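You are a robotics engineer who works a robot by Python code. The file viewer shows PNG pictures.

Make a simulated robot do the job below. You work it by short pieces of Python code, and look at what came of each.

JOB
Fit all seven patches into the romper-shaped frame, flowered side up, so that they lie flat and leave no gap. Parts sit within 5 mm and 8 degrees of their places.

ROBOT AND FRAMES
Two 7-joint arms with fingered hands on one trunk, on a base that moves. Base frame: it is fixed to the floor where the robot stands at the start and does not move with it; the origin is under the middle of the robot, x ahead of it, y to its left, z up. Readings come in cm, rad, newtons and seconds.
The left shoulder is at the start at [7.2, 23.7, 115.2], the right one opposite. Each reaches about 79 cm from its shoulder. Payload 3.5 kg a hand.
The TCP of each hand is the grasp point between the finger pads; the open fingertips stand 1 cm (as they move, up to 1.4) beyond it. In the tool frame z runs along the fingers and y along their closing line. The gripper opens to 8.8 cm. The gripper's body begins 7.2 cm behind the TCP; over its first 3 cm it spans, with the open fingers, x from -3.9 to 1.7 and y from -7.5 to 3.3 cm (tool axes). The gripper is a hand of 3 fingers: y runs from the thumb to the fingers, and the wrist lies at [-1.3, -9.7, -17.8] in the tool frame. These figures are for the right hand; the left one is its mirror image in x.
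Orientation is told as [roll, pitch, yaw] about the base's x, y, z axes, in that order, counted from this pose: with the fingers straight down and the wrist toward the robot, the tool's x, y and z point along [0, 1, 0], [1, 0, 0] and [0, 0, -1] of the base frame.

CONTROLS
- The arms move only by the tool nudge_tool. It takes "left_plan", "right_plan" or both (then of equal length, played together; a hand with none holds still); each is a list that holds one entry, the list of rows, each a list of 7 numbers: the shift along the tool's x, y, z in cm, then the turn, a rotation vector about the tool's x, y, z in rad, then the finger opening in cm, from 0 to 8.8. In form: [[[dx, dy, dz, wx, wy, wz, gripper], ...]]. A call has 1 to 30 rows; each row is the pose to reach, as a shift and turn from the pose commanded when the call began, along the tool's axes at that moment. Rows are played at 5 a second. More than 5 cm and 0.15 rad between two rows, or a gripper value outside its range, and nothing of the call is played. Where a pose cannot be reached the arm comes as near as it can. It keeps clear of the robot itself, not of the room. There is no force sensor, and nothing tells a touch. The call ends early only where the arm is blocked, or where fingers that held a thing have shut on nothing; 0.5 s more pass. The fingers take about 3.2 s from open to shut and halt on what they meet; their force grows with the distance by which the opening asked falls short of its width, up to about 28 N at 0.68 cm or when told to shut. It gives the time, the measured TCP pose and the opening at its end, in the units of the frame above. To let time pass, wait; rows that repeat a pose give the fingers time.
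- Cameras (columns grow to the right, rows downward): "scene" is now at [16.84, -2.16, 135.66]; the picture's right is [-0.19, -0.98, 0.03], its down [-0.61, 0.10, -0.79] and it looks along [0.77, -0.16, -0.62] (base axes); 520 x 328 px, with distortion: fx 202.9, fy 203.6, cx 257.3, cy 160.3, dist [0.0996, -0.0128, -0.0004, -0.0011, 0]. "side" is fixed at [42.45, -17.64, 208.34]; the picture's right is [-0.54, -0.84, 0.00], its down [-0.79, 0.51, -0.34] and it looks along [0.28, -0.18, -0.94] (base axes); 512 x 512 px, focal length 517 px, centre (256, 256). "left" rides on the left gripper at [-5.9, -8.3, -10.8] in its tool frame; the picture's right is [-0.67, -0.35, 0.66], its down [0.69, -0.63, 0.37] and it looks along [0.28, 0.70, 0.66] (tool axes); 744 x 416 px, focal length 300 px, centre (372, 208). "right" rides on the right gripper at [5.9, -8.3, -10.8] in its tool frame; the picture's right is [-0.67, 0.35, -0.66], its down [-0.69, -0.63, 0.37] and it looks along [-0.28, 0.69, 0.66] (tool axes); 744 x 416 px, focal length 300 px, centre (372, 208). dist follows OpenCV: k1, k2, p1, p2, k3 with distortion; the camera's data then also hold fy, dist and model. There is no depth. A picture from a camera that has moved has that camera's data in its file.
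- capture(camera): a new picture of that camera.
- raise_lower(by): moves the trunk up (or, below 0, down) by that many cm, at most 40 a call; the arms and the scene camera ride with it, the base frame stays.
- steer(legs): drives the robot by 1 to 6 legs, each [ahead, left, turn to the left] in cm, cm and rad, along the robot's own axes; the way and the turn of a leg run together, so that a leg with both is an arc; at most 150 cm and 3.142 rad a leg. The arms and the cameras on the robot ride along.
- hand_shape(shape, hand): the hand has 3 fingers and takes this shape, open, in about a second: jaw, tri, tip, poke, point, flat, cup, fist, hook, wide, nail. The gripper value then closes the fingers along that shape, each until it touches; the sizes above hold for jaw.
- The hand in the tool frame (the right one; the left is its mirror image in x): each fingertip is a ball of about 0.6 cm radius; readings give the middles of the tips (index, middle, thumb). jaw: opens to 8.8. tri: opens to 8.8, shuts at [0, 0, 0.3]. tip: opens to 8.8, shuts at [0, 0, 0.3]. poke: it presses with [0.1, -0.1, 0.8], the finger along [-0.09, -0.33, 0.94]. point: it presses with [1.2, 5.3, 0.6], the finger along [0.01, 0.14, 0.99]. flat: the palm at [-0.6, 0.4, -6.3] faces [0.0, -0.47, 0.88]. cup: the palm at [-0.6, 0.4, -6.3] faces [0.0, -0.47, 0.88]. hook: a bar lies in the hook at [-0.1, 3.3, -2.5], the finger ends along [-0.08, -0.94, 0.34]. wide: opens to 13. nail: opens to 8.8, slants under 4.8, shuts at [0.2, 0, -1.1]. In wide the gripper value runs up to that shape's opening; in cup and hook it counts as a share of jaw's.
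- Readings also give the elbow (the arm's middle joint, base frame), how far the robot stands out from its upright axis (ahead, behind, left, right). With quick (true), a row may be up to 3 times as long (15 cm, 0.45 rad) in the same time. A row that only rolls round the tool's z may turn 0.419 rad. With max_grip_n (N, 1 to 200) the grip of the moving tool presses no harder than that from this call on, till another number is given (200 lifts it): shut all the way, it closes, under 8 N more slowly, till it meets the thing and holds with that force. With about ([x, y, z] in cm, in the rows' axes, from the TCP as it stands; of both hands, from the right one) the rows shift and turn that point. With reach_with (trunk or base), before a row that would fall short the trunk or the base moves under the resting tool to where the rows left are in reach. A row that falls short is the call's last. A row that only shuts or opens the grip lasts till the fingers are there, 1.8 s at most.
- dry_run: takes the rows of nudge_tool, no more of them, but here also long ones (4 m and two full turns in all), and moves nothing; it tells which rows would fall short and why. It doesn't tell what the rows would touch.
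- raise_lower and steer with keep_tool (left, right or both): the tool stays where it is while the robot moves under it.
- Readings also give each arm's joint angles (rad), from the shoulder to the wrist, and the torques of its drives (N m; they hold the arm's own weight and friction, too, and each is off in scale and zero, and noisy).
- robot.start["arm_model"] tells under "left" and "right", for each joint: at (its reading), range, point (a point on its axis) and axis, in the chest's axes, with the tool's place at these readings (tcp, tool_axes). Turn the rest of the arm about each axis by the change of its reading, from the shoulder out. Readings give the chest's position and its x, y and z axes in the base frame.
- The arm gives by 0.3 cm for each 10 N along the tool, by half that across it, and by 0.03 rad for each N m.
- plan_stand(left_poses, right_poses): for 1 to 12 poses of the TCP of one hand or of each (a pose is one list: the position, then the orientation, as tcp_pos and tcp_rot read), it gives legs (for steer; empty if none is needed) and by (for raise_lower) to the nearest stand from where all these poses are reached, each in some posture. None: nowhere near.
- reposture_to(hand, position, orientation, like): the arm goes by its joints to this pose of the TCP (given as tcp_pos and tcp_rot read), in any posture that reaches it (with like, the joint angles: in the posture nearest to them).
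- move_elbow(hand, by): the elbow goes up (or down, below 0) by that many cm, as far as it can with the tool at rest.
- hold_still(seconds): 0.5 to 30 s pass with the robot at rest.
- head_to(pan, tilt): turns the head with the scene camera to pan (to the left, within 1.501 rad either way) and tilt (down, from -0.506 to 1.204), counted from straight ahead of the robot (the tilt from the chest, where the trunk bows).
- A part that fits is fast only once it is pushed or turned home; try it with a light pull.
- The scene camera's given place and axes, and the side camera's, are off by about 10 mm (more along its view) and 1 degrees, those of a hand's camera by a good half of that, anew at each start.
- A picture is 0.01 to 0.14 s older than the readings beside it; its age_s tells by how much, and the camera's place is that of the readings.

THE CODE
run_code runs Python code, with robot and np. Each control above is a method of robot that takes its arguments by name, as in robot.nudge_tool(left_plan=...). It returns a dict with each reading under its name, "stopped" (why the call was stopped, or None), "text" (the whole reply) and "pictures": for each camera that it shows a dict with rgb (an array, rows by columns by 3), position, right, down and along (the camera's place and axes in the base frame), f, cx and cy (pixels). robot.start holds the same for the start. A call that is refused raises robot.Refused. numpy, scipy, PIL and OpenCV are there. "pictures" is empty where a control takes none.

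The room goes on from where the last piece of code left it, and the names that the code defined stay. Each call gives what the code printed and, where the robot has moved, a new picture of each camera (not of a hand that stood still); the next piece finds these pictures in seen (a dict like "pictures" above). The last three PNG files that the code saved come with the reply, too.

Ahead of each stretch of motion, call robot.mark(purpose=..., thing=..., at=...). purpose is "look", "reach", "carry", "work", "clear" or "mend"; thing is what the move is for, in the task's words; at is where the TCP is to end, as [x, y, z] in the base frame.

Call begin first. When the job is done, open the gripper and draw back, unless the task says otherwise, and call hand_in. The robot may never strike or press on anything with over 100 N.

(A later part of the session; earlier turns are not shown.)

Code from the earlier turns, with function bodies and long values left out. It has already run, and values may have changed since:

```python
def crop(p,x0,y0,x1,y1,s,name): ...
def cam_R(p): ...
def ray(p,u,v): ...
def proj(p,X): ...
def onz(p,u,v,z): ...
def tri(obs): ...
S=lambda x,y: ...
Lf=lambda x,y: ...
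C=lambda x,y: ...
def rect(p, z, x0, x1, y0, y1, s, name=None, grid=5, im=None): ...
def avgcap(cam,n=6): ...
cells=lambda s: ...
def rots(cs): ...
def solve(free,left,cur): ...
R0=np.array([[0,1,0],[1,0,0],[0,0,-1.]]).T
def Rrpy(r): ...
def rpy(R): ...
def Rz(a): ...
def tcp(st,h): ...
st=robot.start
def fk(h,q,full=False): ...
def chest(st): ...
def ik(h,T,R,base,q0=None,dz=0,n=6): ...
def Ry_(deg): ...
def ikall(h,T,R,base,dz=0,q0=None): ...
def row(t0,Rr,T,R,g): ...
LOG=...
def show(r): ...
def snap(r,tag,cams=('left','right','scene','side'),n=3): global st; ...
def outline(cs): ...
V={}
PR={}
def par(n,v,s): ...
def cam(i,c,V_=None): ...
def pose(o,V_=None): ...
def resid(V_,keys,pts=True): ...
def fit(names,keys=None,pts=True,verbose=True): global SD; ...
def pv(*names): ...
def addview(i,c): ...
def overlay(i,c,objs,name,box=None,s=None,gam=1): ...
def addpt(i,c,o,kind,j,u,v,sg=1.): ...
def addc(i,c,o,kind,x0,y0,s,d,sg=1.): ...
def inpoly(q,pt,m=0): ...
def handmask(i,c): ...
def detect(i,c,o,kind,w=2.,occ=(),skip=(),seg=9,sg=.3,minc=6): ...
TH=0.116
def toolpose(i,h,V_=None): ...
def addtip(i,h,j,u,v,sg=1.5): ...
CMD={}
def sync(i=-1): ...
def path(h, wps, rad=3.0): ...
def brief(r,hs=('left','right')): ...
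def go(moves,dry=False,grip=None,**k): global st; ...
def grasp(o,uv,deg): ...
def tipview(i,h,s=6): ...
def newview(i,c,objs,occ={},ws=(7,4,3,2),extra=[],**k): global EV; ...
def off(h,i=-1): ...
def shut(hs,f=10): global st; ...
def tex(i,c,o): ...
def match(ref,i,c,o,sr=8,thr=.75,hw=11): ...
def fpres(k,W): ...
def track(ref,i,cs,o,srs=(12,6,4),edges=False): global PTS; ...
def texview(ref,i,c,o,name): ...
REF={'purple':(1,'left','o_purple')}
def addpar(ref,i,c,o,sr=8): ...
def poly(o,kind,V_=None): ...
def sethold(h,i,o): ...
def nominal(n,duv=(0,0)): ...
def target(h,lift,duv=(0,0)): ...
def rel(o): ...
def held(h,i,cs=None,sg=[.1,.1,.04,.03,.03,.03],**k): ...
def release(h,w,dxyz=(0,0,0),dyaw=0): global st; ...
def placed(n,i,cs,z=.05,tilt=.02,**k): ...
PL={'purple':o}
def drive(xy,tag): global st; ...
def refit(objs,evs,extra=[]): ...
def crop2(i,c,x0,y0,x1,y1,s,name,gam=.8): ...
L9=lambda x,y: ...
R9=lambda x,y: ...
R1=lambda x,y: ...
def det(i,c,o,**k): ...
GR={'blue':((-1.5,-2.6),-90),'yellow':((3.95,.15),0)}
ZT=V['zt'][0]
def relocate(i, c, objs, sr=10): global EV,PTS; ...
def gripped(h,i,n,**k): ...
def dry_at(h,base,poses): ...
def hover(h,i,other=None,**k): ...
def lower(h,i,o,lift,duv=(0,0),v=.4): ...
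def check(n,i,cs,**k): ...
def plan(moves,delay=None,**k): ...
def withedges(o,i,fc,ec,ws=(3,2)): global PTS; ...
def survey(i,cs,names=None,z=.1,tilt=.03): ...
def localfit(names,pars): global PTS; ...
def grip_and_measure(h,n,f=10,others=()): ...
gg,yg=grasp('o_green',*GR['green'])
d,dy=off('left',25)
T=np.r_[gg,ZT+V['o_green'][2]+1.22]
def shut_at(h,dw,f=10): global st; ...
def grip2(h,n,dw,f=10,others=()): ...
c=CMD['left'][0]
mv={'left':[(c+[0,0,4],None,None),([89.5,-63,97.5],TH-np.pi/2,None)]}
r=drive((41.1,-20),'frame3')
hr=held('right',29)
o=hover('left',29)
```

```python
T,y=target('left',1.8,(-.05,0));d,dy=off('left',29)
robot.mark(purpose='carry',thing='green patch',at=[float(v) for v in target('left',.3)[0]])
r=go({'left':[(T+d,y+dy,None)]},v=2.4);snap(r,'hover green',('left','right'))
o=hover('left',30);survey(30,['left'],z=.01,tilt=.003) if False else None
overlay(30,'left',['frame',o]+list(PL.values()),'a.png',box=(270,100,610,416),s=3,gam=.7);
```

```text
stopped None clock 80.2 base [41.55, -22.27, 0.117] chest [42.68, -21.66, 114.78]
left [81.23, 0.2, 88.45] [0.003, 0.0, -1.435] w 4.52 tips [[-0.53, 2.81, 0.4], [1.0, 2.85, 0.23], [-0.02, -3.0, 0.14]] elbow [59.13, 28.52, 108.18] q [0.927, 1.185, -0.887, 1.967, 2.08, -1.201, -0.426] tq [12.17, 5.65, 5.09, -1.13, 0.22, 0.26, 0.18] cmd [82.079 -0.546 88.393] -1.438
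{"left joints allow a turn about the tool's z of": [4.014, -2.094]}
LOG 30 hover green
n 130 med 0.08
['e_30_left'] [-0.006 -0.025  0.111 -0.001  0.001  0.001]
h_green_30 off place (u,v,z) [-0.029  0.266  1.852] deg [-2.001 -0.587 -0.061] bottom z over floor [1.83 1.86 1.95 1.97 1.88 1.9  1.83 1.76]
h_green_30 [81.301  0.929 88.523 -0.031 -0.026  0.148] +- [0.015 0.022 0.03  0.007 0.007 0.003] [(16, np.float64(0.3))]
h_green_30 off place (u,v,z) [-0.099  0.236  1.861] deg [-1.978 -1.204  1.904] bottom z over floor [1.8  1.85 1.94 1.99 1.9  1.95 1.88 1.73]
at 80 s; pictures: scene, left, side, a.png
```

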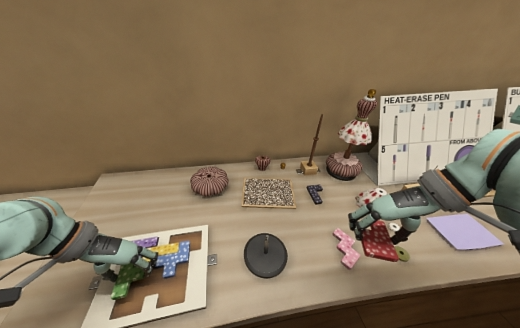

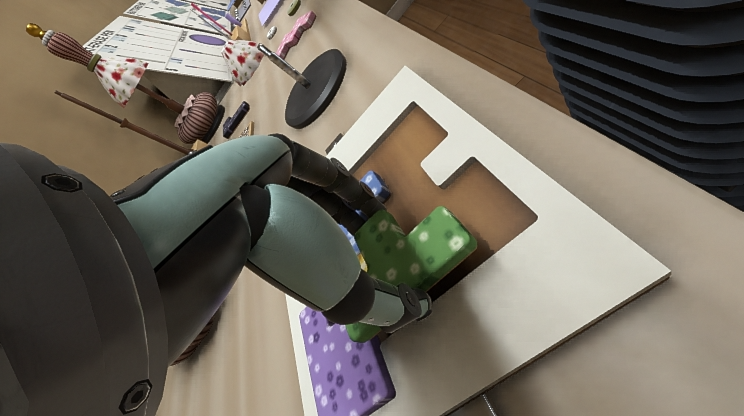

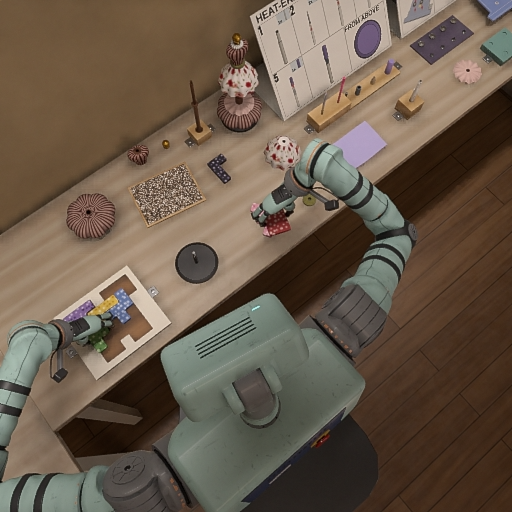

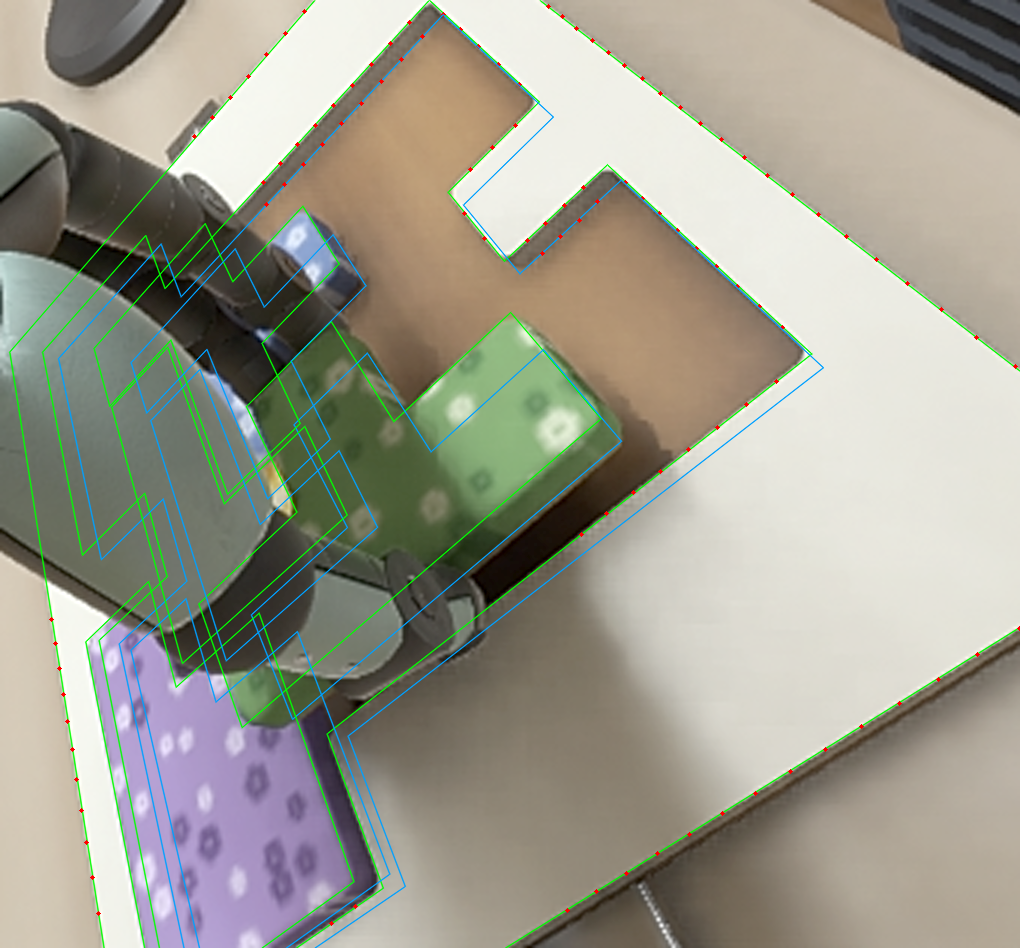

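```python
r=lower('left',30,o,.40,(-.05,-.03));snap(r,'in green',('left',))
o=hover('left',31)
overlay(31,'left',['frame',o],'a.png',box=(270,100,610,416),s=3,gam=.7);
```

```text
in hand [ 0.161 -0.654 -0.011] [-0.034 -0.019  1.582]
step [ 0.056 -0.256 -1.461] -0.03321198235332323
stopped None clock 81.8 base [41.55, -22.27, 0.117] chest [42.66, -21.68, 114.79]
left [81.26, -0.03, 87.09] [0.001, 0.001, -1.464] w 4.52 tips [[-0.53, 2.81, 0.4], [1.0, 2.85, 0.23], [0.05, -3.09, 0.24]] elbow [59.37, 28.45, 107.39] q [0.915, 1.15, -0.901, 1.937, 2.07, -1.208, -0.464] tq [12.37, 5.26, 4.96, -0.28, 0.35, 0.11, 0.25] cmd [82.135 -0.802 86.931] -1.471
{"left joints allow a turn about the tool's z of": [4.014, -2.094]}
LOG 31 in green
n 133 med 0.08
['e_31_left'] [-0.042  0.011 -0.039  0.    -0.001  0.002]
h_green_31 off place (u,v,z) [-0.069 -0.099  0.42 ] deg [-1.881 -1.216  0.325] bottom z over floor [0.36 0.41 0.5  0.54 0.46 0.51 0.44 0.29]
h_green_31 [81.366  0.59  87.083 -0.031 -0.024  0.105] +- [0.015 0.022 0.03  0.007 0.008 0.003] [(16, np.float64(0.3))]
h_green_31 off place (u,v,z) [-0.072 -0.108  0.421] deg [-1.884 -1.194 -0.555] bottom z over floor [0.36 0.41 0.5  0.54 0.46 0.51 0.44 0.29]
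at 82 s; pictures: scene, left, side, a.png
```

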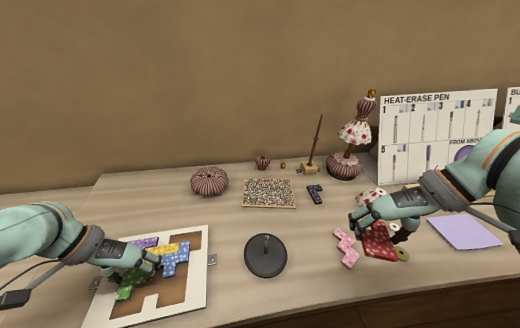

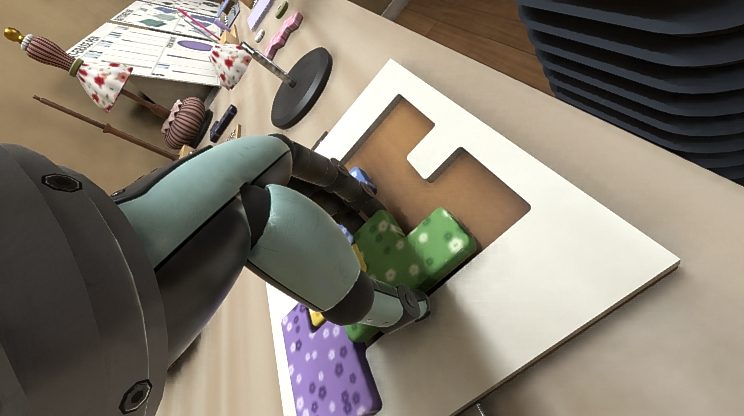

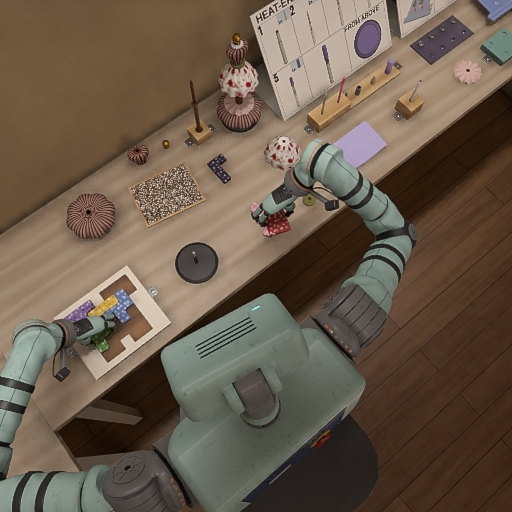

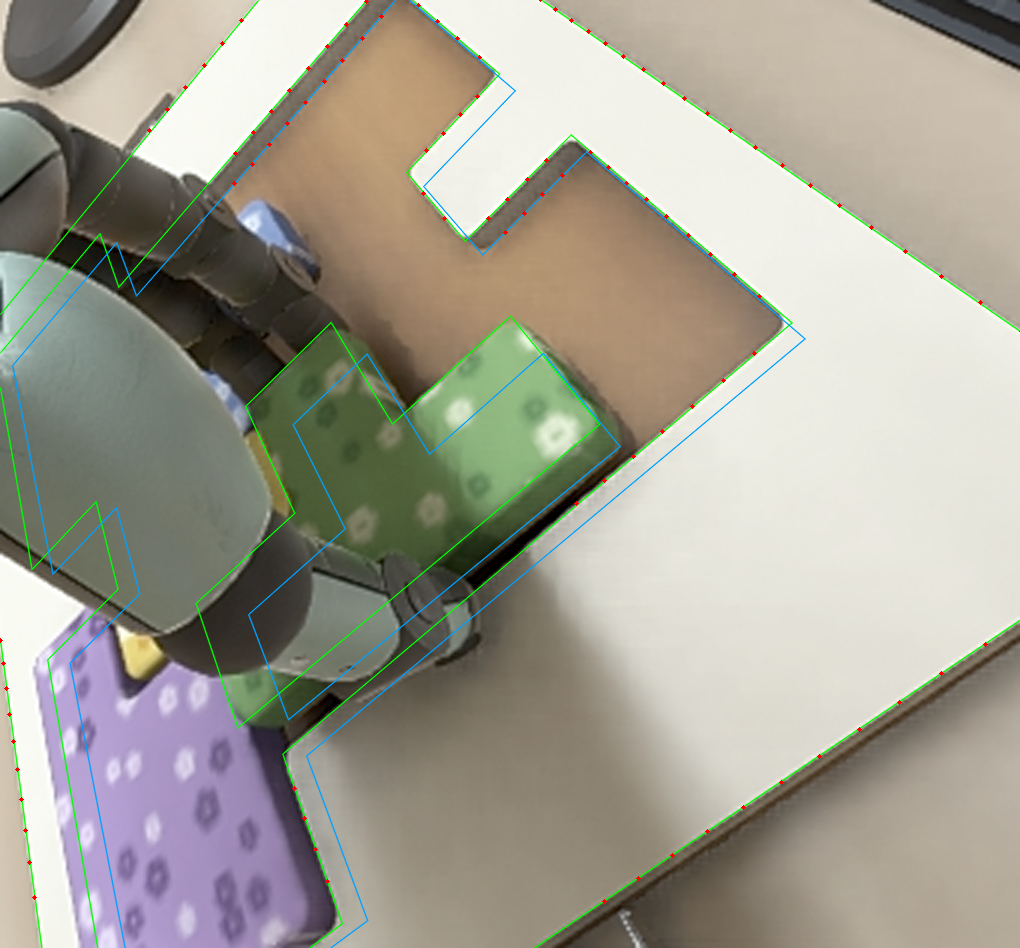

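```python
r=release('left',5.8,(.08,.13,-.04));snap(r,'released green',('left','right'))
o=check('green',32,['left'])
overlay(32,'left',['frame',o],'a.png',box=(270,100,610,416),s=3,gam=.7)
# the right camera rests over the pink and navy patches: measure them
hr=held('right',32) if addview(32,'right') else None;sethold('right',32,hr)
newview(32,'right',['frame','o_wpink','o_navy'],occ={'frame':list(PL.values())},ws=(4,3,2),extra=['o_wpink','o_navy'])
REF['wpink']=(32,'right','o_wpink')
for o_ in('o_wpink','o_navy'):det(32,'right',o_,w=1.5)
localfit(['o_wpink','o_navy','e_32_right','e_1_right'],[(REF['wpink'],1,'right','o_wpink')])
overlay(32,'right',['o_wpink','o_navy'],'b.png');
```

```text
stopped None clock 83.5 base [41.54, -22.27, 0.117] chest [42.68, -21.67, 114.78]
left [81.38, -0.05, 86.96] [0.001, -0.001, -1.464] w 5.8 tips [[-0.5, 3.45, 0.32], [1.01, 3.57, 0.3], [0.03, -3.75, 0.19]] elbow [59.53, 28.2, 107.53] q [0.913, 1.148, -0.899, 1.932, 2.073, -1.21, -0.469] tq [11.36, 5.93, 5.37, -0.75, 0.33, 0.15, 0.09] cmd [82.2   -0.664 86.891] -1.471
{"left joints allow a turn about the tool's z of": [3.84, -2.094]}
LOG 32 released green
n 134 med 0.1
['e_32_left'] [ 0.081 -0.005  0.034 -0.001 -0.    -0.001]
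p_green_32 [81.46   0.574  0.019  0.001  0.002  0.104] +- [0.018 0.026 0.037 0.006 0.006 0.003] [(20, np.float64(0.22))]
p_green_32 off place (u,v,z) [ 0.019 -0.136  0.019] deg [ 0.087  0.077 -0.657] bottom z over floor [0.02 0.02 0.02 0.01 0.02 0.01 0.02 0.03]
h_red_32 off place (u,v,z) [ -4.787 -39.125  14.557] deg [  0.103  -0.18  -20.685] bottom z over floor [14.54 14.57 14.57 14.56 14.57 14.55]
h_red_32 [ 79.045 -47.742 101.214  -0.001  -0.004  -0.245] +- [0.013 0.015 0.022 0.004 0.004 0.002] [(30, np.float64(0.15))]
h_red_32 off place (u,v,z) [ -4.8   -39.139  14.552] deg [ -0.017  -0.222 -20.623] bottom z over floor [14.54 14.57 14.57 14.56 14.56 14.54]
in hand [ 0.311 -0.383  0.016] [ 0.002 -0.009 -1.592]
n 96 med 0.3
['e_32_right'] [-0.022 -0.079  0.037 -0.001  0.001 -0.001]
added 33
n 279 med 0.36
o_wpink [ 86.077 -49.39    0.      0.      0.      0.669] +- [0.018 0.018 0.    0.    0.    0.002]
o_navy [105.168 -47.112   0.      0.      0.      1.698] +- [0.031 0.022 0.    0.    0.    0.006]
e_32_right [ 0.031 -0.005 -0.051 -0.001  0.001  0.   ] +- [0.031 0.028 0.037 0.001 0.001 0.   ]
e_1_right [-0.029 -0.007  0.007  0.001 -0.     0.   ] +- [0.034 0.049 0.04  0.001 0.001 0.001]
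at 84 s; pictures: scene, left, side, a.png, b.png
```

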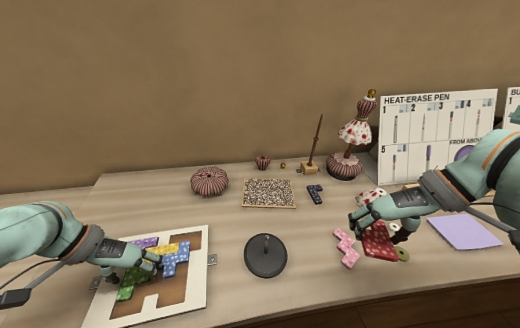

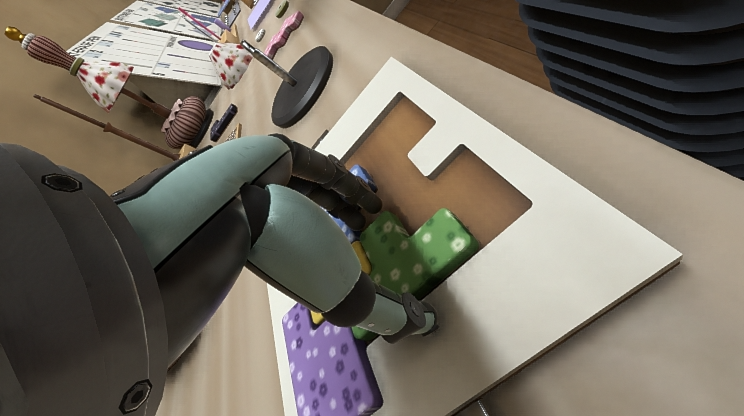

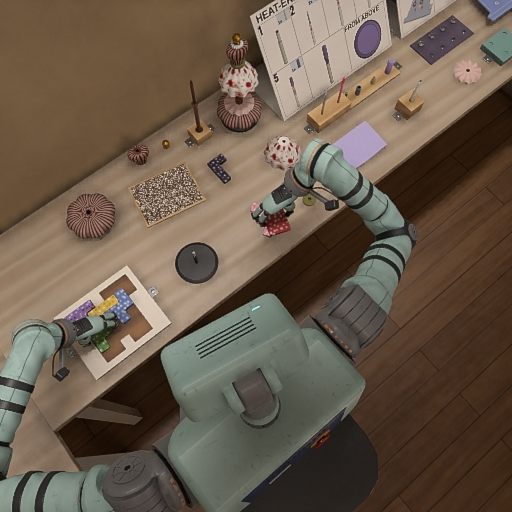

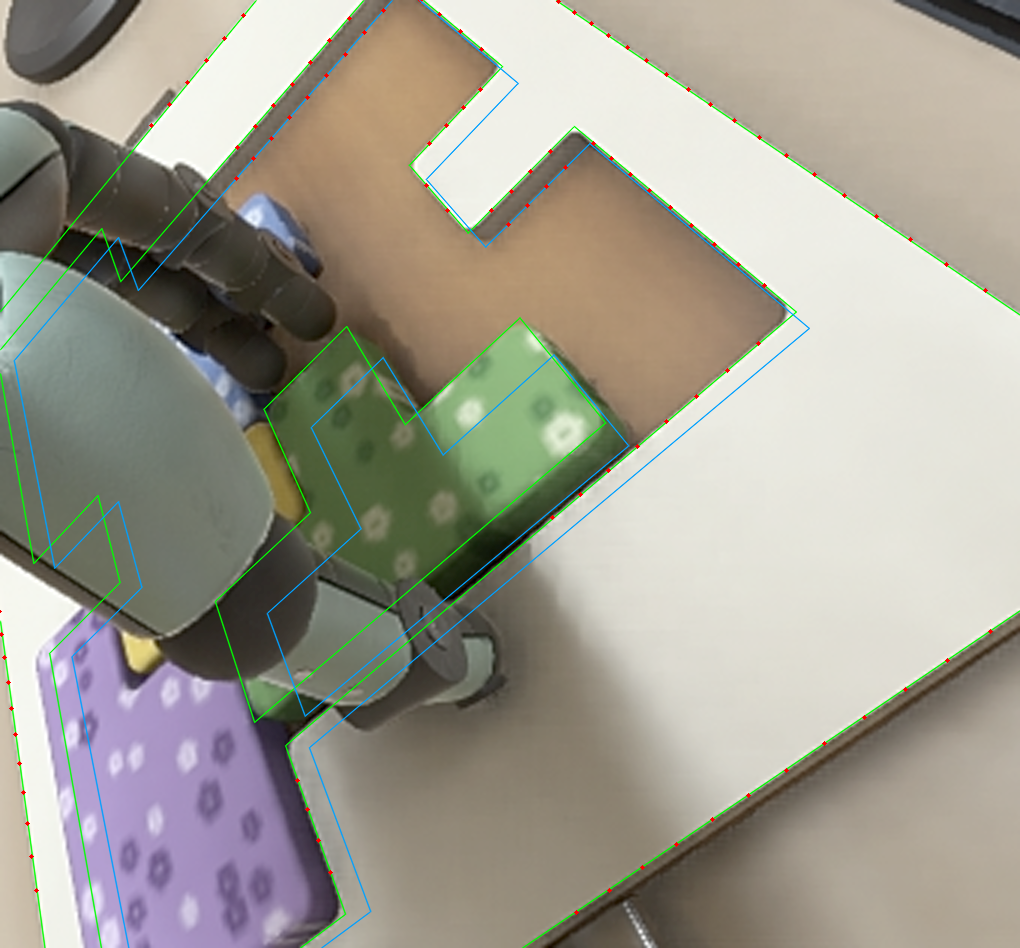

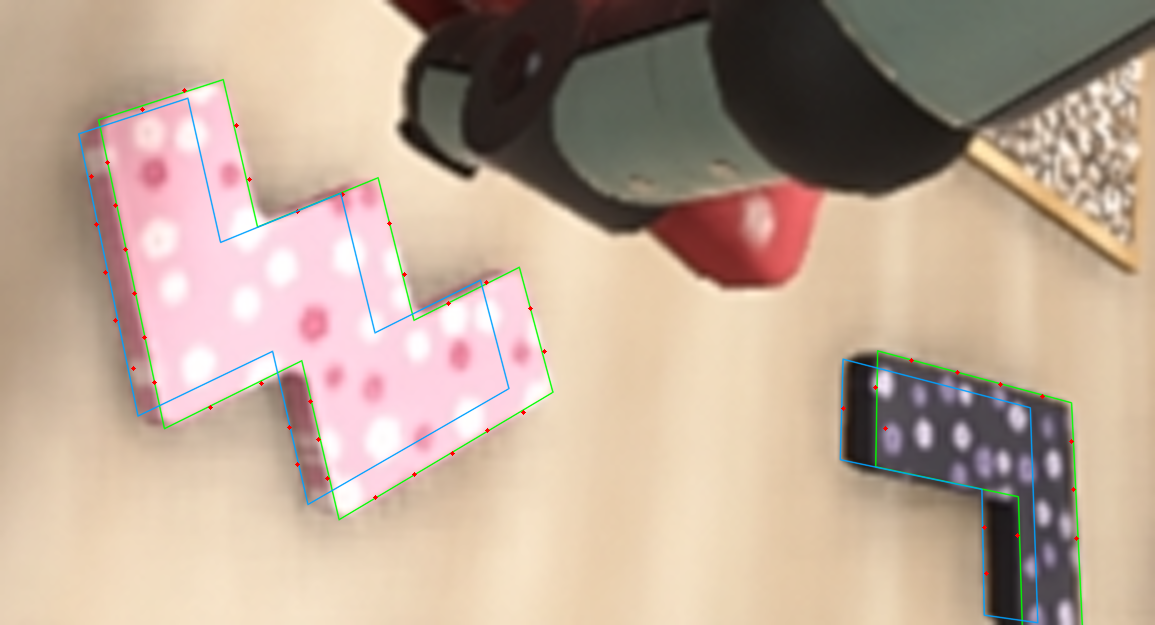

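```python
Tr,yr=target('right',.3)
GR['wpink']=((-6.55,3.9),90);GR['navy']=((6.3,-5.2),-90)
gw,yw=grasp('o_wpink',*GR['wpink']);gn,yn=grasp('o_navy',*GR['navy']);print(Tr,yr,gw,yw,gn,yn)
b=st['robot x, y, heading'];tf,Rf=pose('frame');pw=tf+Rf@[-6.55,3.9,1];pn=tf+Rf@[6.3,-5.2,1]
dry_at('right',b,[(Tr+[0,-12,8],yr),([*gw,96],yw),([*gw,86],yw),([*gw,96],yw),(Tr+[0,-12,8],yr)])
for base in[(44.2,-45,.117),(44.8,-50,.117),(45.4,-55,.117)]:
    print(base,ikall('left',[*gn,86.2],Rz(yn)@R0,base),ikall('left',[*gn,97],Rz(yn)@R0,base),'place',ikall('left',pn,Ry_(-90),base),'W',ikall('right',[*gw,86.2],Rz(yw)@R0,base))
for base in[(43.6,-40,.117),(43,-35,.117)]:print(base,'place',ikall('left',pn,Ry_(-90),base))
```

```text
[79.58  -7.889 86.978] 1.7069410763297235 [ 83.281 -49.282] 2.239623719514162 [104.463 -46.753] 0.1272517253483565
right [41.54, -22.27, 0.117] every row is in reach
(44.2, -45, 0.117) [98, 104, 110, 116] [104, 110, 116] place [98, 104, 110, 116] W [92, 98, 104, 110, 116]
(44.8, -50, 0.117) [98, 104, 110, 116] [104, 110, 116] place [98, 104, 110, 116] W [92, 98, 104, 110, 116]
(45.4, -55, 0.117) [98, 104, 110, 116] [98, 104, 110, 116] place [98, 104, 110] W [92, 98, 104, 110, 116]
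(43.6, -40, 0.117) place [98, 104, 110, 116]
(43, -35, 0.117) place [92, 98, 104, 110, 116]
at 84 s; pictures: scene, side
```

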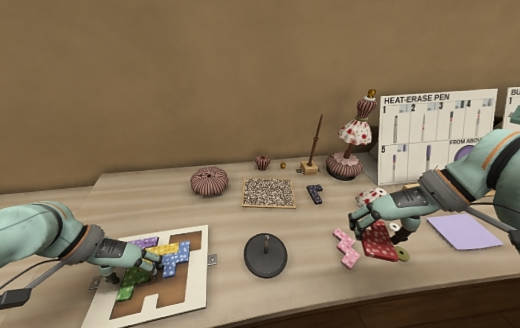

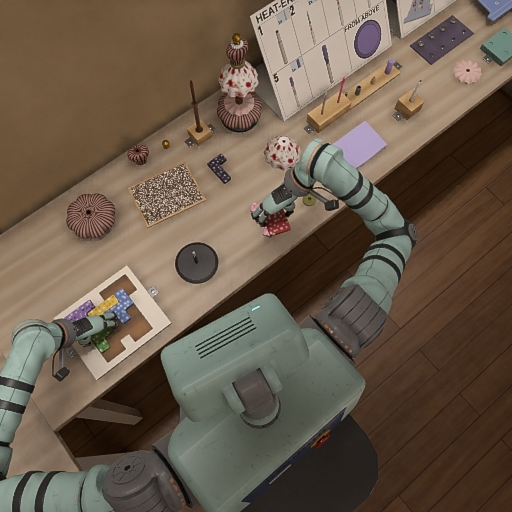

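```python
T,y=target('right',1.8);d,dy=off('right',32);c=CMD['left'][0]
mv={'left':[(c+[0,0,4],None,None),([84,15,97],None,8.8)],'right':[(T+d+[0,-2,7],y+dy,None),(T+d,y+dy,None)]}
robot.mark(purpose='carry',thing='red patch',at=[float(v) for v in Tr])
r=go(mv,v=3.2,rad=2.5,delay={'right':1});snap(r,'hover red')
o=hover('right',33,'left')
for n in PL:
    PL[n]=placed(n,33,['left'],z=.01,tilt=.003) if n!='purple' else PL[n]
overlay(33,'right',['frame',o],'a.png',box=(120,60,460,400),s=3,gam=.7);overlay(33,'left',['frame',o]+list(PL.values()),'b.png');
```

```text
stopped None clock 88.6 base [41.54, -22.27, 0.117] chest [42.74, -21.39, 114.74]
left [83.04, 15.59, 97.05] [-0.001, -0.001, -1.464] w 8.22 tips [[-0.4, 4.62, 0.23], [0.9, 5.0, 0.31], [0.03, -5.05, 0.05]] elbow [54.94, 31.07, 114.6] q [0.96, 1.438, -0.747, 1.656, 2.634, -1.595, -0.742] tq [11.29, 8.31, 5.75, -1.82, 0.41, 0.11, 0.15] cmd [84. 15. 97.] -1.471
right [78.91, -7.91, 88.49] [0.007, -0.001, 1.707] w 4.44 tips [[0.48, 2.73, 0.31], [-0.98, 2.62, 0.3], [-0.01, -3.1, 0.24]] elbow [73.57, -42.53, 94.87] q [0.942, 0.229, -0.749, 1.766, 1.559, -1.73, 0.215] tq [12.33, 0.63, 2.95, 3.67, 0.08, 0.25, -0.02] cmd [80.173 -8.525 88.312] 1.693
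{"left joints allow a turn about the tool's z of": [0.524, -2.618], "right joints allow a turn about the tool's z of": [1.571, -2.094]}
LOG 33 hover red
n 107 med 0.23
['e_33_right'] [ 0.061  0.073 -0.065  0.001 -0.001 -0.001]
n 73 med 0.12
['e_33_left'] [ 0.04  -0.036  0.058  0.     0.002  0.   ]
h_red_33 off place (u,v,z) [-0.481  0.059  1.799] deg [ 0.207 -0.195 -0.054] bottom z over floor [1.78 1.81 1.81 1.8  1.81 1.8 ]
h_red_33 [78.771 -8.351 88.441 -0.001  0.002  0.116] +- [0.004 0.008 0.009 0.004 0.003 0.002] [(30, np.float64(0.21)), (11, np.float64(0.13))]
h_red_33 off place (u,v,z) [-0.554  0.024  1.779] deg [-0.046  0.108  0.051] bottom z over floor [1.79 1.77 1.77 1.78 1.77 1.78]
p_yellow_33 [86.3   -2.739 -0.     0.    -0.     0.127] +- [0.009 0.017 0.01  0.003 0.003 0.004] [(29, np.float64(0.11))]
p_yellow_33 off place (u,v,z) [-0.106 -0.078 -0.   ] deg [ 0.018 -0.009  0.702] bottom z over floor [-0.  0. -0. -0.  0.  0.]
p_blue_33 [84.899 -6.615  0.    -0.     0.     0.125] +- [0.009 0.02  0.01  0.003 0.003 0.004] [(28, np.float64(0.09))]
p_blue_33 off place (u,v,z) [0.009 0.005 0.   ] deg [-0.004  0.005  0.586] bottom z over floor [ 0.  0.  0.  0. -0.  0. -0.  0.  0.  0.]
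p_green_33 [81.473  0.563  0.001 -0.    -0.     0.106] +- [0.007 0.015 0.01  0.003 0.003 0.004] [(27, np.float64(0.07))]
p_green_33 off place (u,v,z) [ 0.03  -0.147  0.001] deg [-0.007 -0.007 -0.506] bottom z over floor [0. 0. 0. 0. 0. 0. 0. 0.]
at 89 s; pictures: scene, right, left, side, a.png, b.png
```

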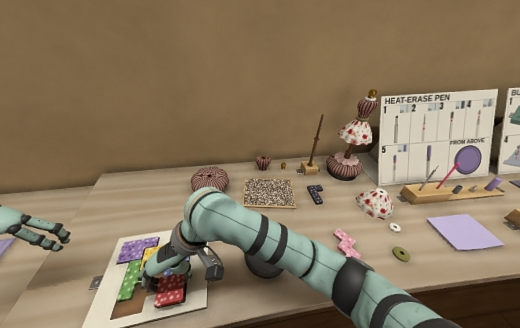

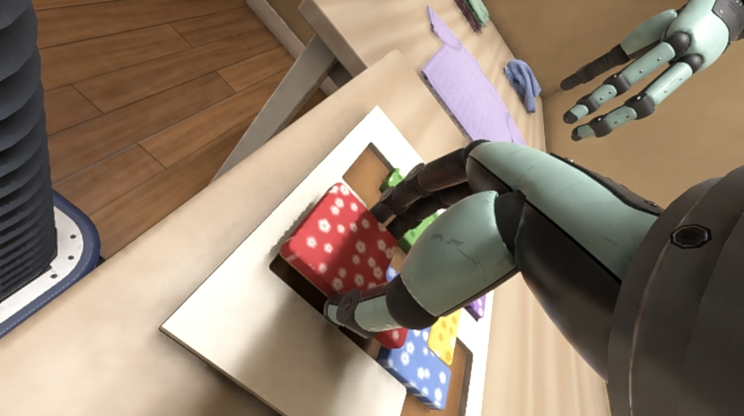

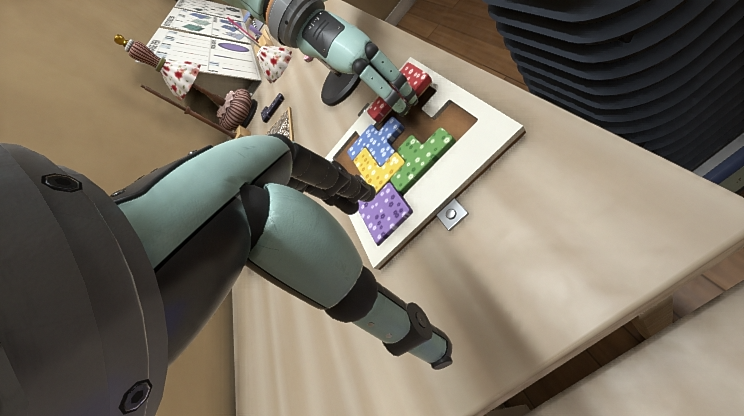

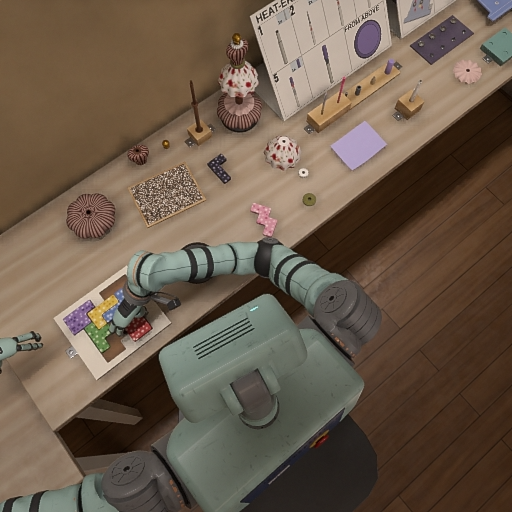

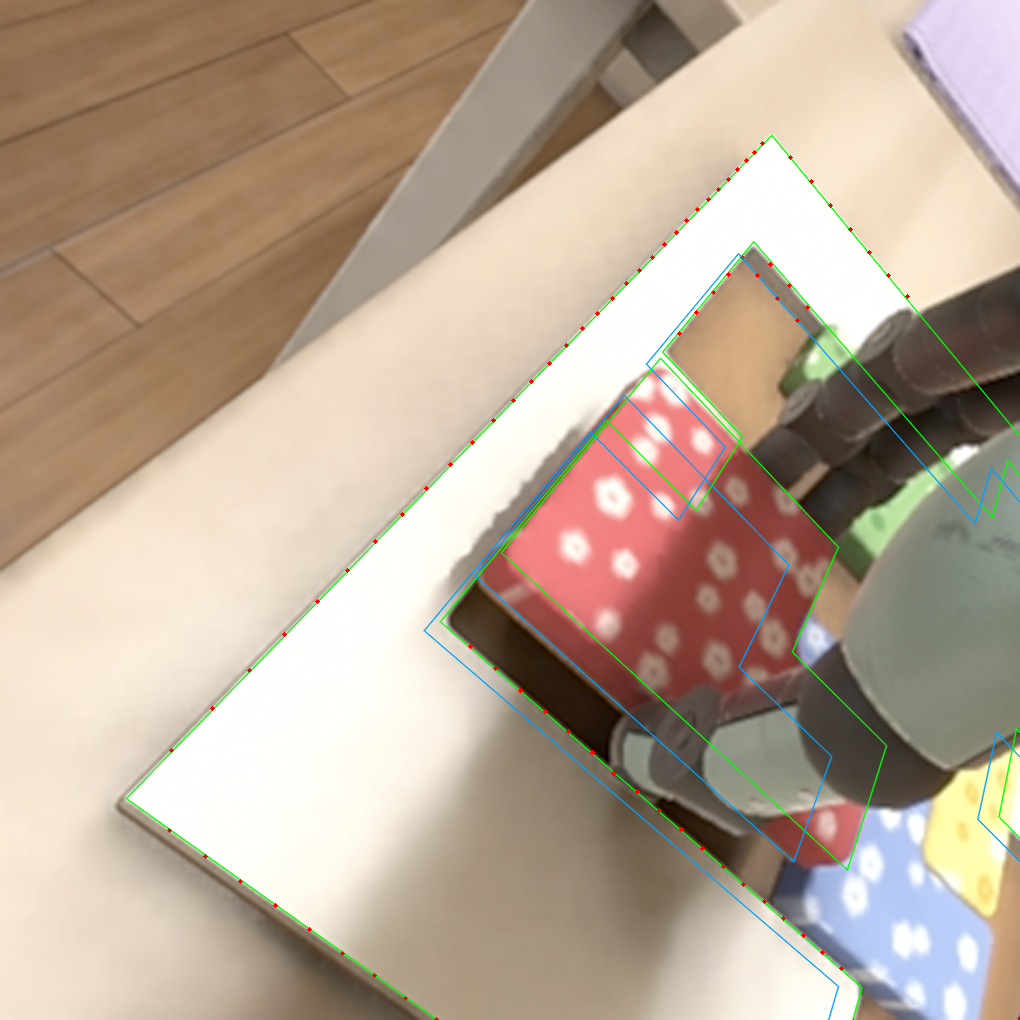

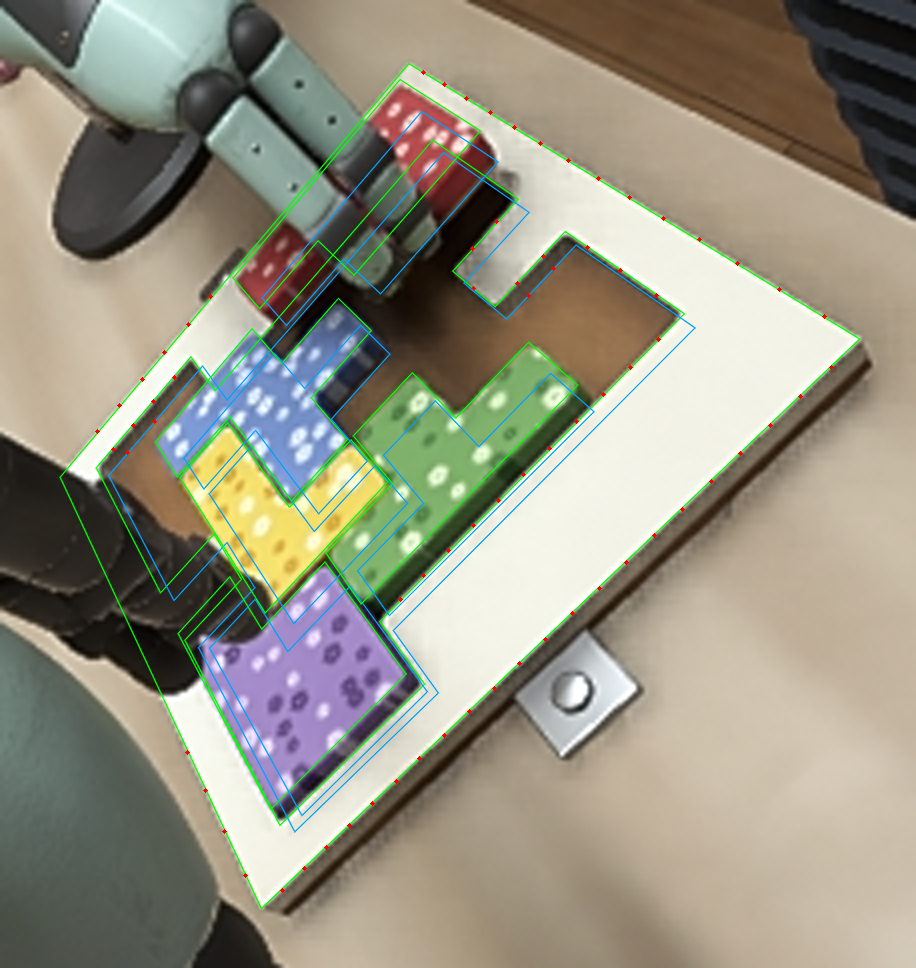

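```python
sync(33)
r=lower('right',33,o,.36,(0,-.04));snap(r,'in red',('left','right'))
o=hover('right',34,'left')
overlay(34,'right',['frame',o],'a.png',box=(120,60,460,400),s=3,gam=.9);
```

```text
in hand [ 0.385 -0.416  0.036] [-0.003 -0.004 -1.59 ]
step [ 0.558 -0.001 -1.418] -0.0008807415177027877
stopped None clock 90.2 base [41.54, -22.27, 0.117] chest [42.69, -21.4, 114.75]
right [79.52, -7.75, 87.12] [0.001, 0.006, 1.708] w 4.44 tips [[0.48, 2.73, 0.31], [-0.98, 2.62, 0.3], [0.03, -3.2, 0.16]] elbow [73.31, -42.49, 94.45] q [0.922, 0.222, -0.754, 1.731, 1.527, -1.702, 0.161] tq [11.61, -0.08, 1.9, 2.81, 0.12, -0.12, 0.01] cmd [79.654 -7.887 87.058] 1.705
{"right joints allow a turn about the tool's z of": [1.571, -4.189]}
LOG 34 in red
n 117 med 0.26
['e_34_right'] [ 0.129 -0.098 -0.058  0.001 -0.    -0.001]
n 75 med 0.12
['e_34_left'] [ 0.039 -0.028  0.059  0.     0.001  0.   ]
h_red_34 off place (u,v,z) [-0.02  -0.118  0.311] deg [-0.421 -0.169  0.118] bottom z over floor [0.32 0.34 0.32 0.32 0.3  0.28]
h_red_34 [79.36  -8.403 87.006 -0.004 -0.005  0.117] +- [0.004 0.008 0.009 0.004 0.003 0.002] [(29, np.float64(0.24)), (13, np.float64(0.25))]
h_red_34 off place (u,v,z) [ 0.026 -0.096  0.344] deg [-0.272 -0.243  0.13 ] bottom z over floor [0.34 0.37 0.36 0.35 0.34 0.32]
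at 90 s; pictures: scene, right, side, a.png
```

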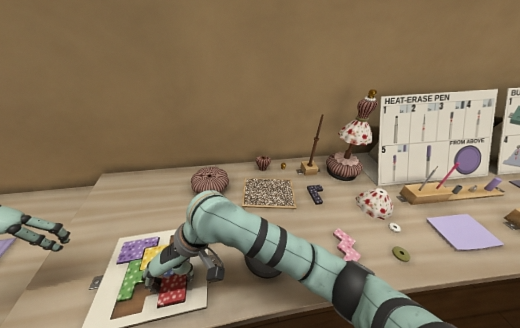

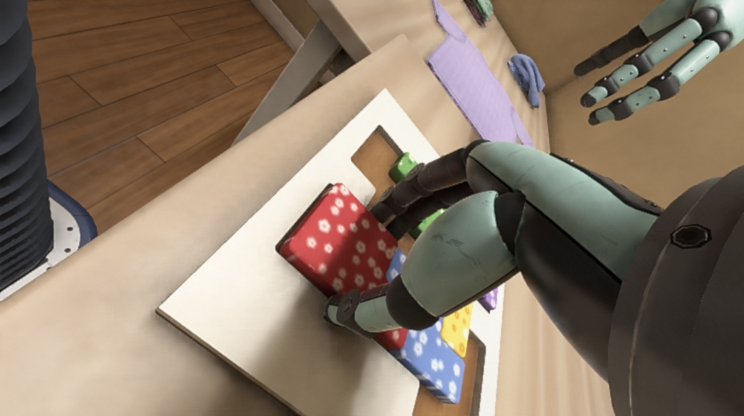

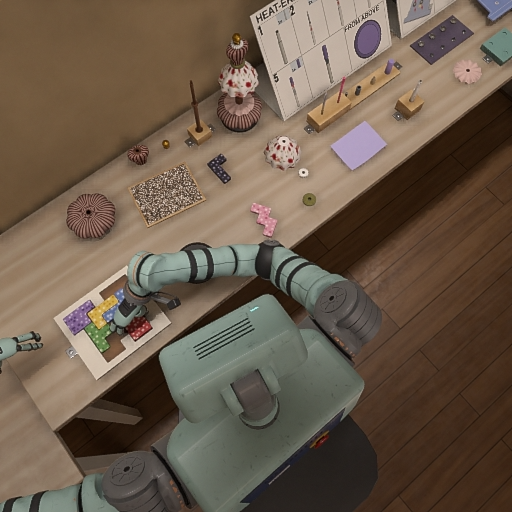

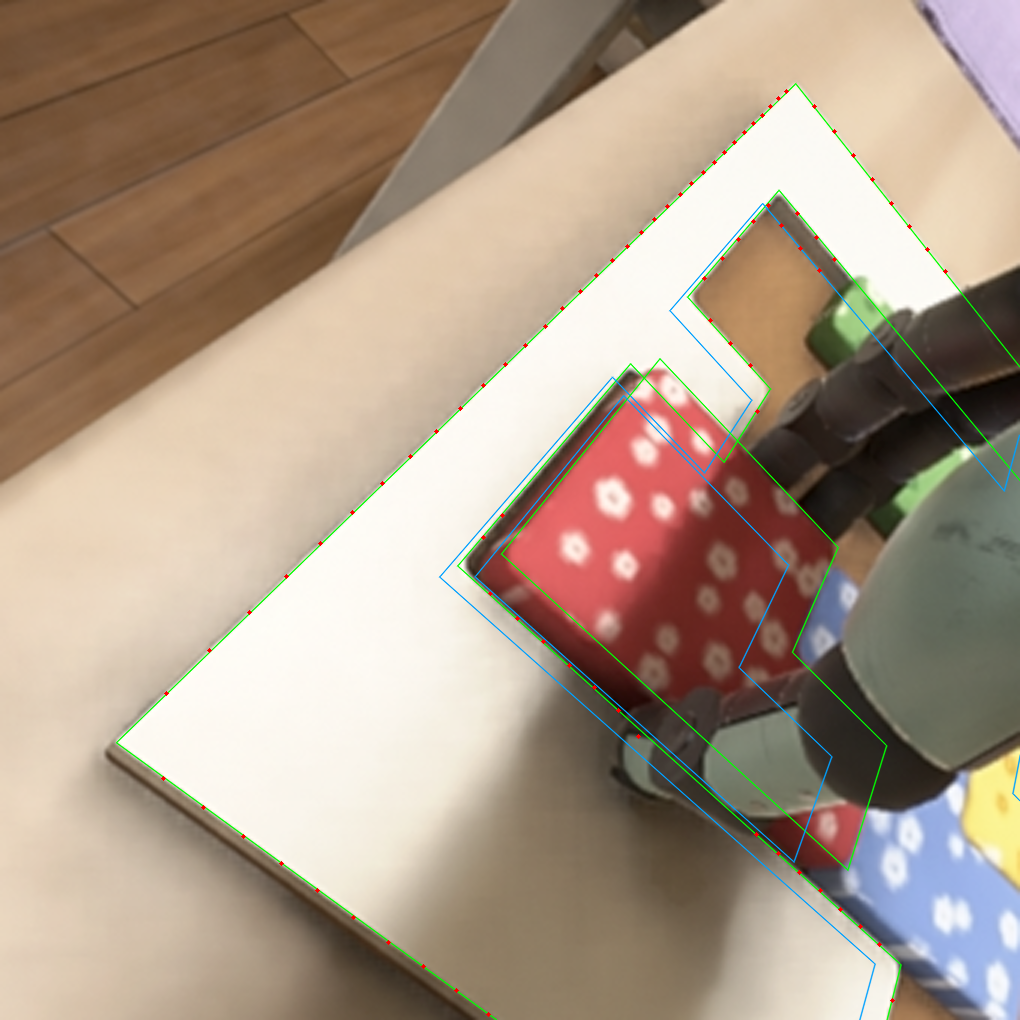

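```python
r=release('right',5.9);snap(r,'released red',('left','right'))
o=check('red',35,['right','left'])
gw,yw=grasp('o_wpink',(-6.62,3.9),90);d,dy=off('right',35);c=CMD['right'][0]
mv={'right':[(c+[0,0,4.5],None,None),([79.5,-24,98],1.9,6.6),(np.r_[gw,96]+d+[0,3,0],yw+dy,None),(np.r_[gw,90]+d,yw+dy,None)]}
go(mv,dry=True,v=3.6,rad=4)
```

```text
stopped None clock 91.5 base [41.54, -22.27, 0.117] chest [42.71, -21.37, 114.74]
right [79.58, -7.79, 86.84] [0.001, 0.006, 1.708] w 6.16 tips [[0.5, 3.49, 0.28], [-1.05, 3.47, 0.3], [-0.04, -3.99, 0.19]] elbow [73.21, -42.75, 94.54] q [0.922, 0.222, -0.754, 1.731, 1.525, -1.7, 0.161] tq [11.28, 1.08, 2.47, 3.22, -0.02, -0.05, -0.03] cmd [79.654 -7.887 87.058] 1.705
{"right joints allow a turn about the tool's z of": [1.571, -4.189]}
LOG 35 released red
n 121 med 0.28
['e_35_right'] [ 0.094 -0.067  0.041  0.002 -0.    -0.001]
n 75 med 0.14
['e_35_left'] [ 0.037 -0.056  0.071  0.     0.001  0.   ]
p_red_35 [79.384 -8.247 -0.002  0.001 -0.001  0.114] +- [0.004 0.008 0.009 0.004 0.003 0.002] [(32, np.float64(0.2)), (12, np.float64(0.29))]
p_red_35 off place (u,v,z) [ 0.067  0.057 -0.002] deg [ 0.059 -0.045 -0.061] bottom z over floor [-0.01 -0.    0.   -0.    0.   -0.  ]
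19 rows: every row is in reach
right fingertips at the last pose, as now bent (base frame): [[80.6, -46.8, 89.8], [81.8, -45.9, 89.8], [85.7, -52.4, 89.9]]
at 91 s; pictures: scene, right, side
```

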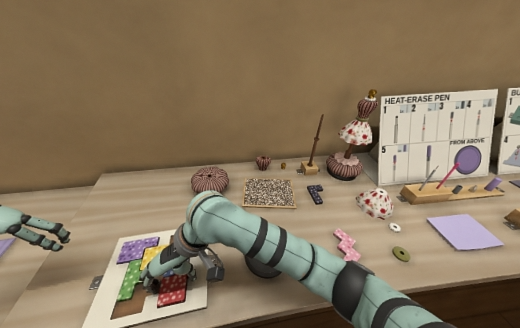

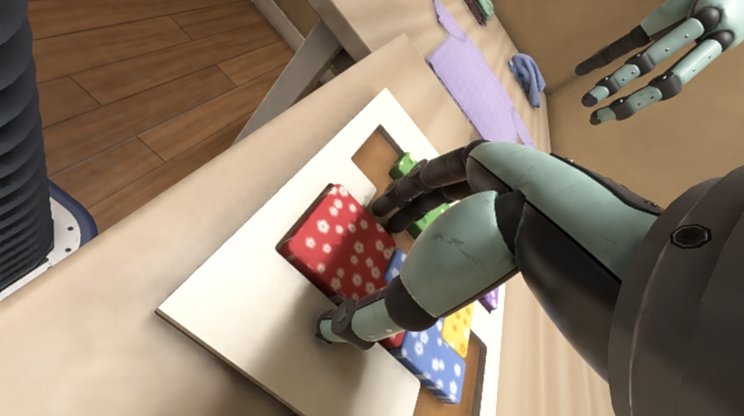

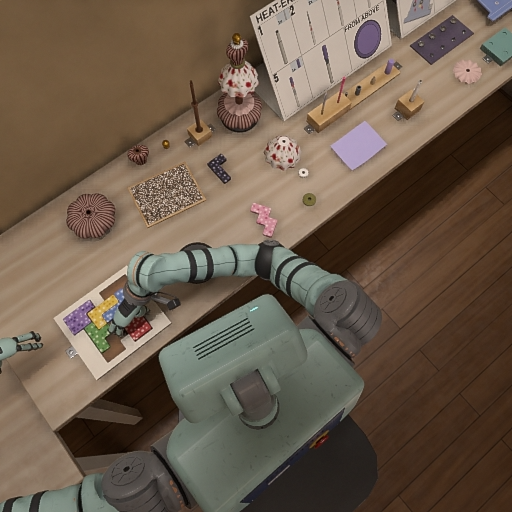

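```python
GR['wpink']=((-6.65,3.9),90)
robot.mark(purpose='reach',thing='pink patch',at=[float(gw[0]),float(gw[1]),86.2])
r=go(mv,v=3.6,rad=4);snap(r,'pre pink')
relocate(36,'right',['o_wpink'],sr=14)
for it in range(2):
    det(36,'right','o_wpink',w=2);localfit(['o_wpink','e_36_right'],[(REF['wpink'],1,'right','o_wpink'),(REF['wpink'],36,'right','o_wpink')])
survey(36,['left'],z=.01,tilt=.003)
overlay(36,'right',['o_wpink'],'a.png');overlay(36,'left',['frame']+list(PL.values()),'b.png');
```

```text
stopped None clock 96.4 base [41.54, -22.27, 0.117] chest [42.76, -21.67, 114.63]
right [83.28, -49.21, 90.03] [0.006, -0.003, 2.242] w 6.51 tips [[0.49, 3.92, 0.24], [-1.04, 3.87, 0.3], [-0.02, -3.93, 0.13]] elbow [64.94, -68.28, 101.86] q [0.52, 1.084, -0.204, 1.761, 2.702, -2.34, -0.641] tq [10.07, 10.43, 4.12, 2.35, 0.45, 0.18, 0.03] cmd [ 83.236 -49.286  90.114] 2.238
{"right joints allow a turn about the tool's z of": [2.793, -3.142]}
LOG 36 pre pink
n 48 med 0.16
['e_36_right'] [ 0.073 -0.058 -0.027 -0.001 -0.002  0.001] [ 83.362 -49.327  90.037]
added 36
added 25
n 273 med 0.38
o_wpink [ 86.122 -49.432   0.      0.      0.      0.67 ] +- [0.005 0.005 0.    0.    0.    0.001]
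e_36_right [ 0.054 -0.042 -0.02  -0.002 -0.002  0.   ] +- [0.027 0.023 0.023 0.002 0.001 0.001]
added 35
added 26
n 268 med 0.35
o_wpink [ 86.122 -49.435   0.      0.      0.      0.67 ] +- [0.005 0.005 0.    0.    0.    0.001]
e_36_right [ 0.059 -0.042 -0.041 -0.001 -0.002  0.   ] +- [0.027 0.023 0.023 0.002 0.001 0.001]
n 79 med 0.11
['e_36_left'] [-0.014  0.075  0.049 -0.001  0.    -0.001]
p_purple_36 [87.93   2.665 -0.     0.     0.     0.127] +- [0.01  0.014 0.01  0.003 0.003 0.004] [(28, np.float64(0.03))]
p_purple_36 off place (u,v,z) [-0.079  0.029 -0.   ] deg [ 0.022 -0.     0.699] bottom z over floor [-0. -0. -0. -0.  0.  0.]
p_yellow_36 [86.305 -2.736 -0.     0.    -0.     0.127] +- [0.009 0.017 0.01  0.003 0.003 0.004] [(29, np.float64(0.12))]
p_yellow_36 off place (u,v,z) [-0.102 -0.076 -0.   ] deg [ 0.005 -0.02   0.716] bottom z over floor [-0. -0. -0.  0.  0. -0.]
p_blue_36 [84.901 -6.57   0.     0.     0.     0.116] +- [0.009 0.02  0.01  0.003 0.003 0.004] [(28, np.float64(0.14))]
p_blue_36 off place (u,v,z) [0.016 0.049 0.   ] deg [0.003 0.015 0.087] bottom z over floor [ 0.  0.  0. -0. -0. -0.  0.  0.  0.  0.]
p_green_36 [81.474  0.565  0.001  0.    -0.     0.107] +- [0.007 0.015 0.01  0.003 0.003 0.004] [(27, np.float64(0.06))]
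p_green_36 off place (u,v,z) [ 0.032 -0.146  0.001] deg [ 0.004 -0.011 -0.473] bottom z over floor [0. 0. 0. 0. 0. 0. 0. 0.]
p_red_36 [79.386 -8.257 -0.     0.     0.     0.112] +- [0.007 0.019 0.01  0.003 0.003 0.004] [(35, np.float64(0.1))]
p_red_36 off place (u,v,z) [ 0.068  0.047 -0.   ] deg [ 0.023  0.007 -0.153] bottom z over floor [-0. -0. -0. -0.  0.  0.]
at 96 s; pictures: scene, right, side, a.png, b.png
```

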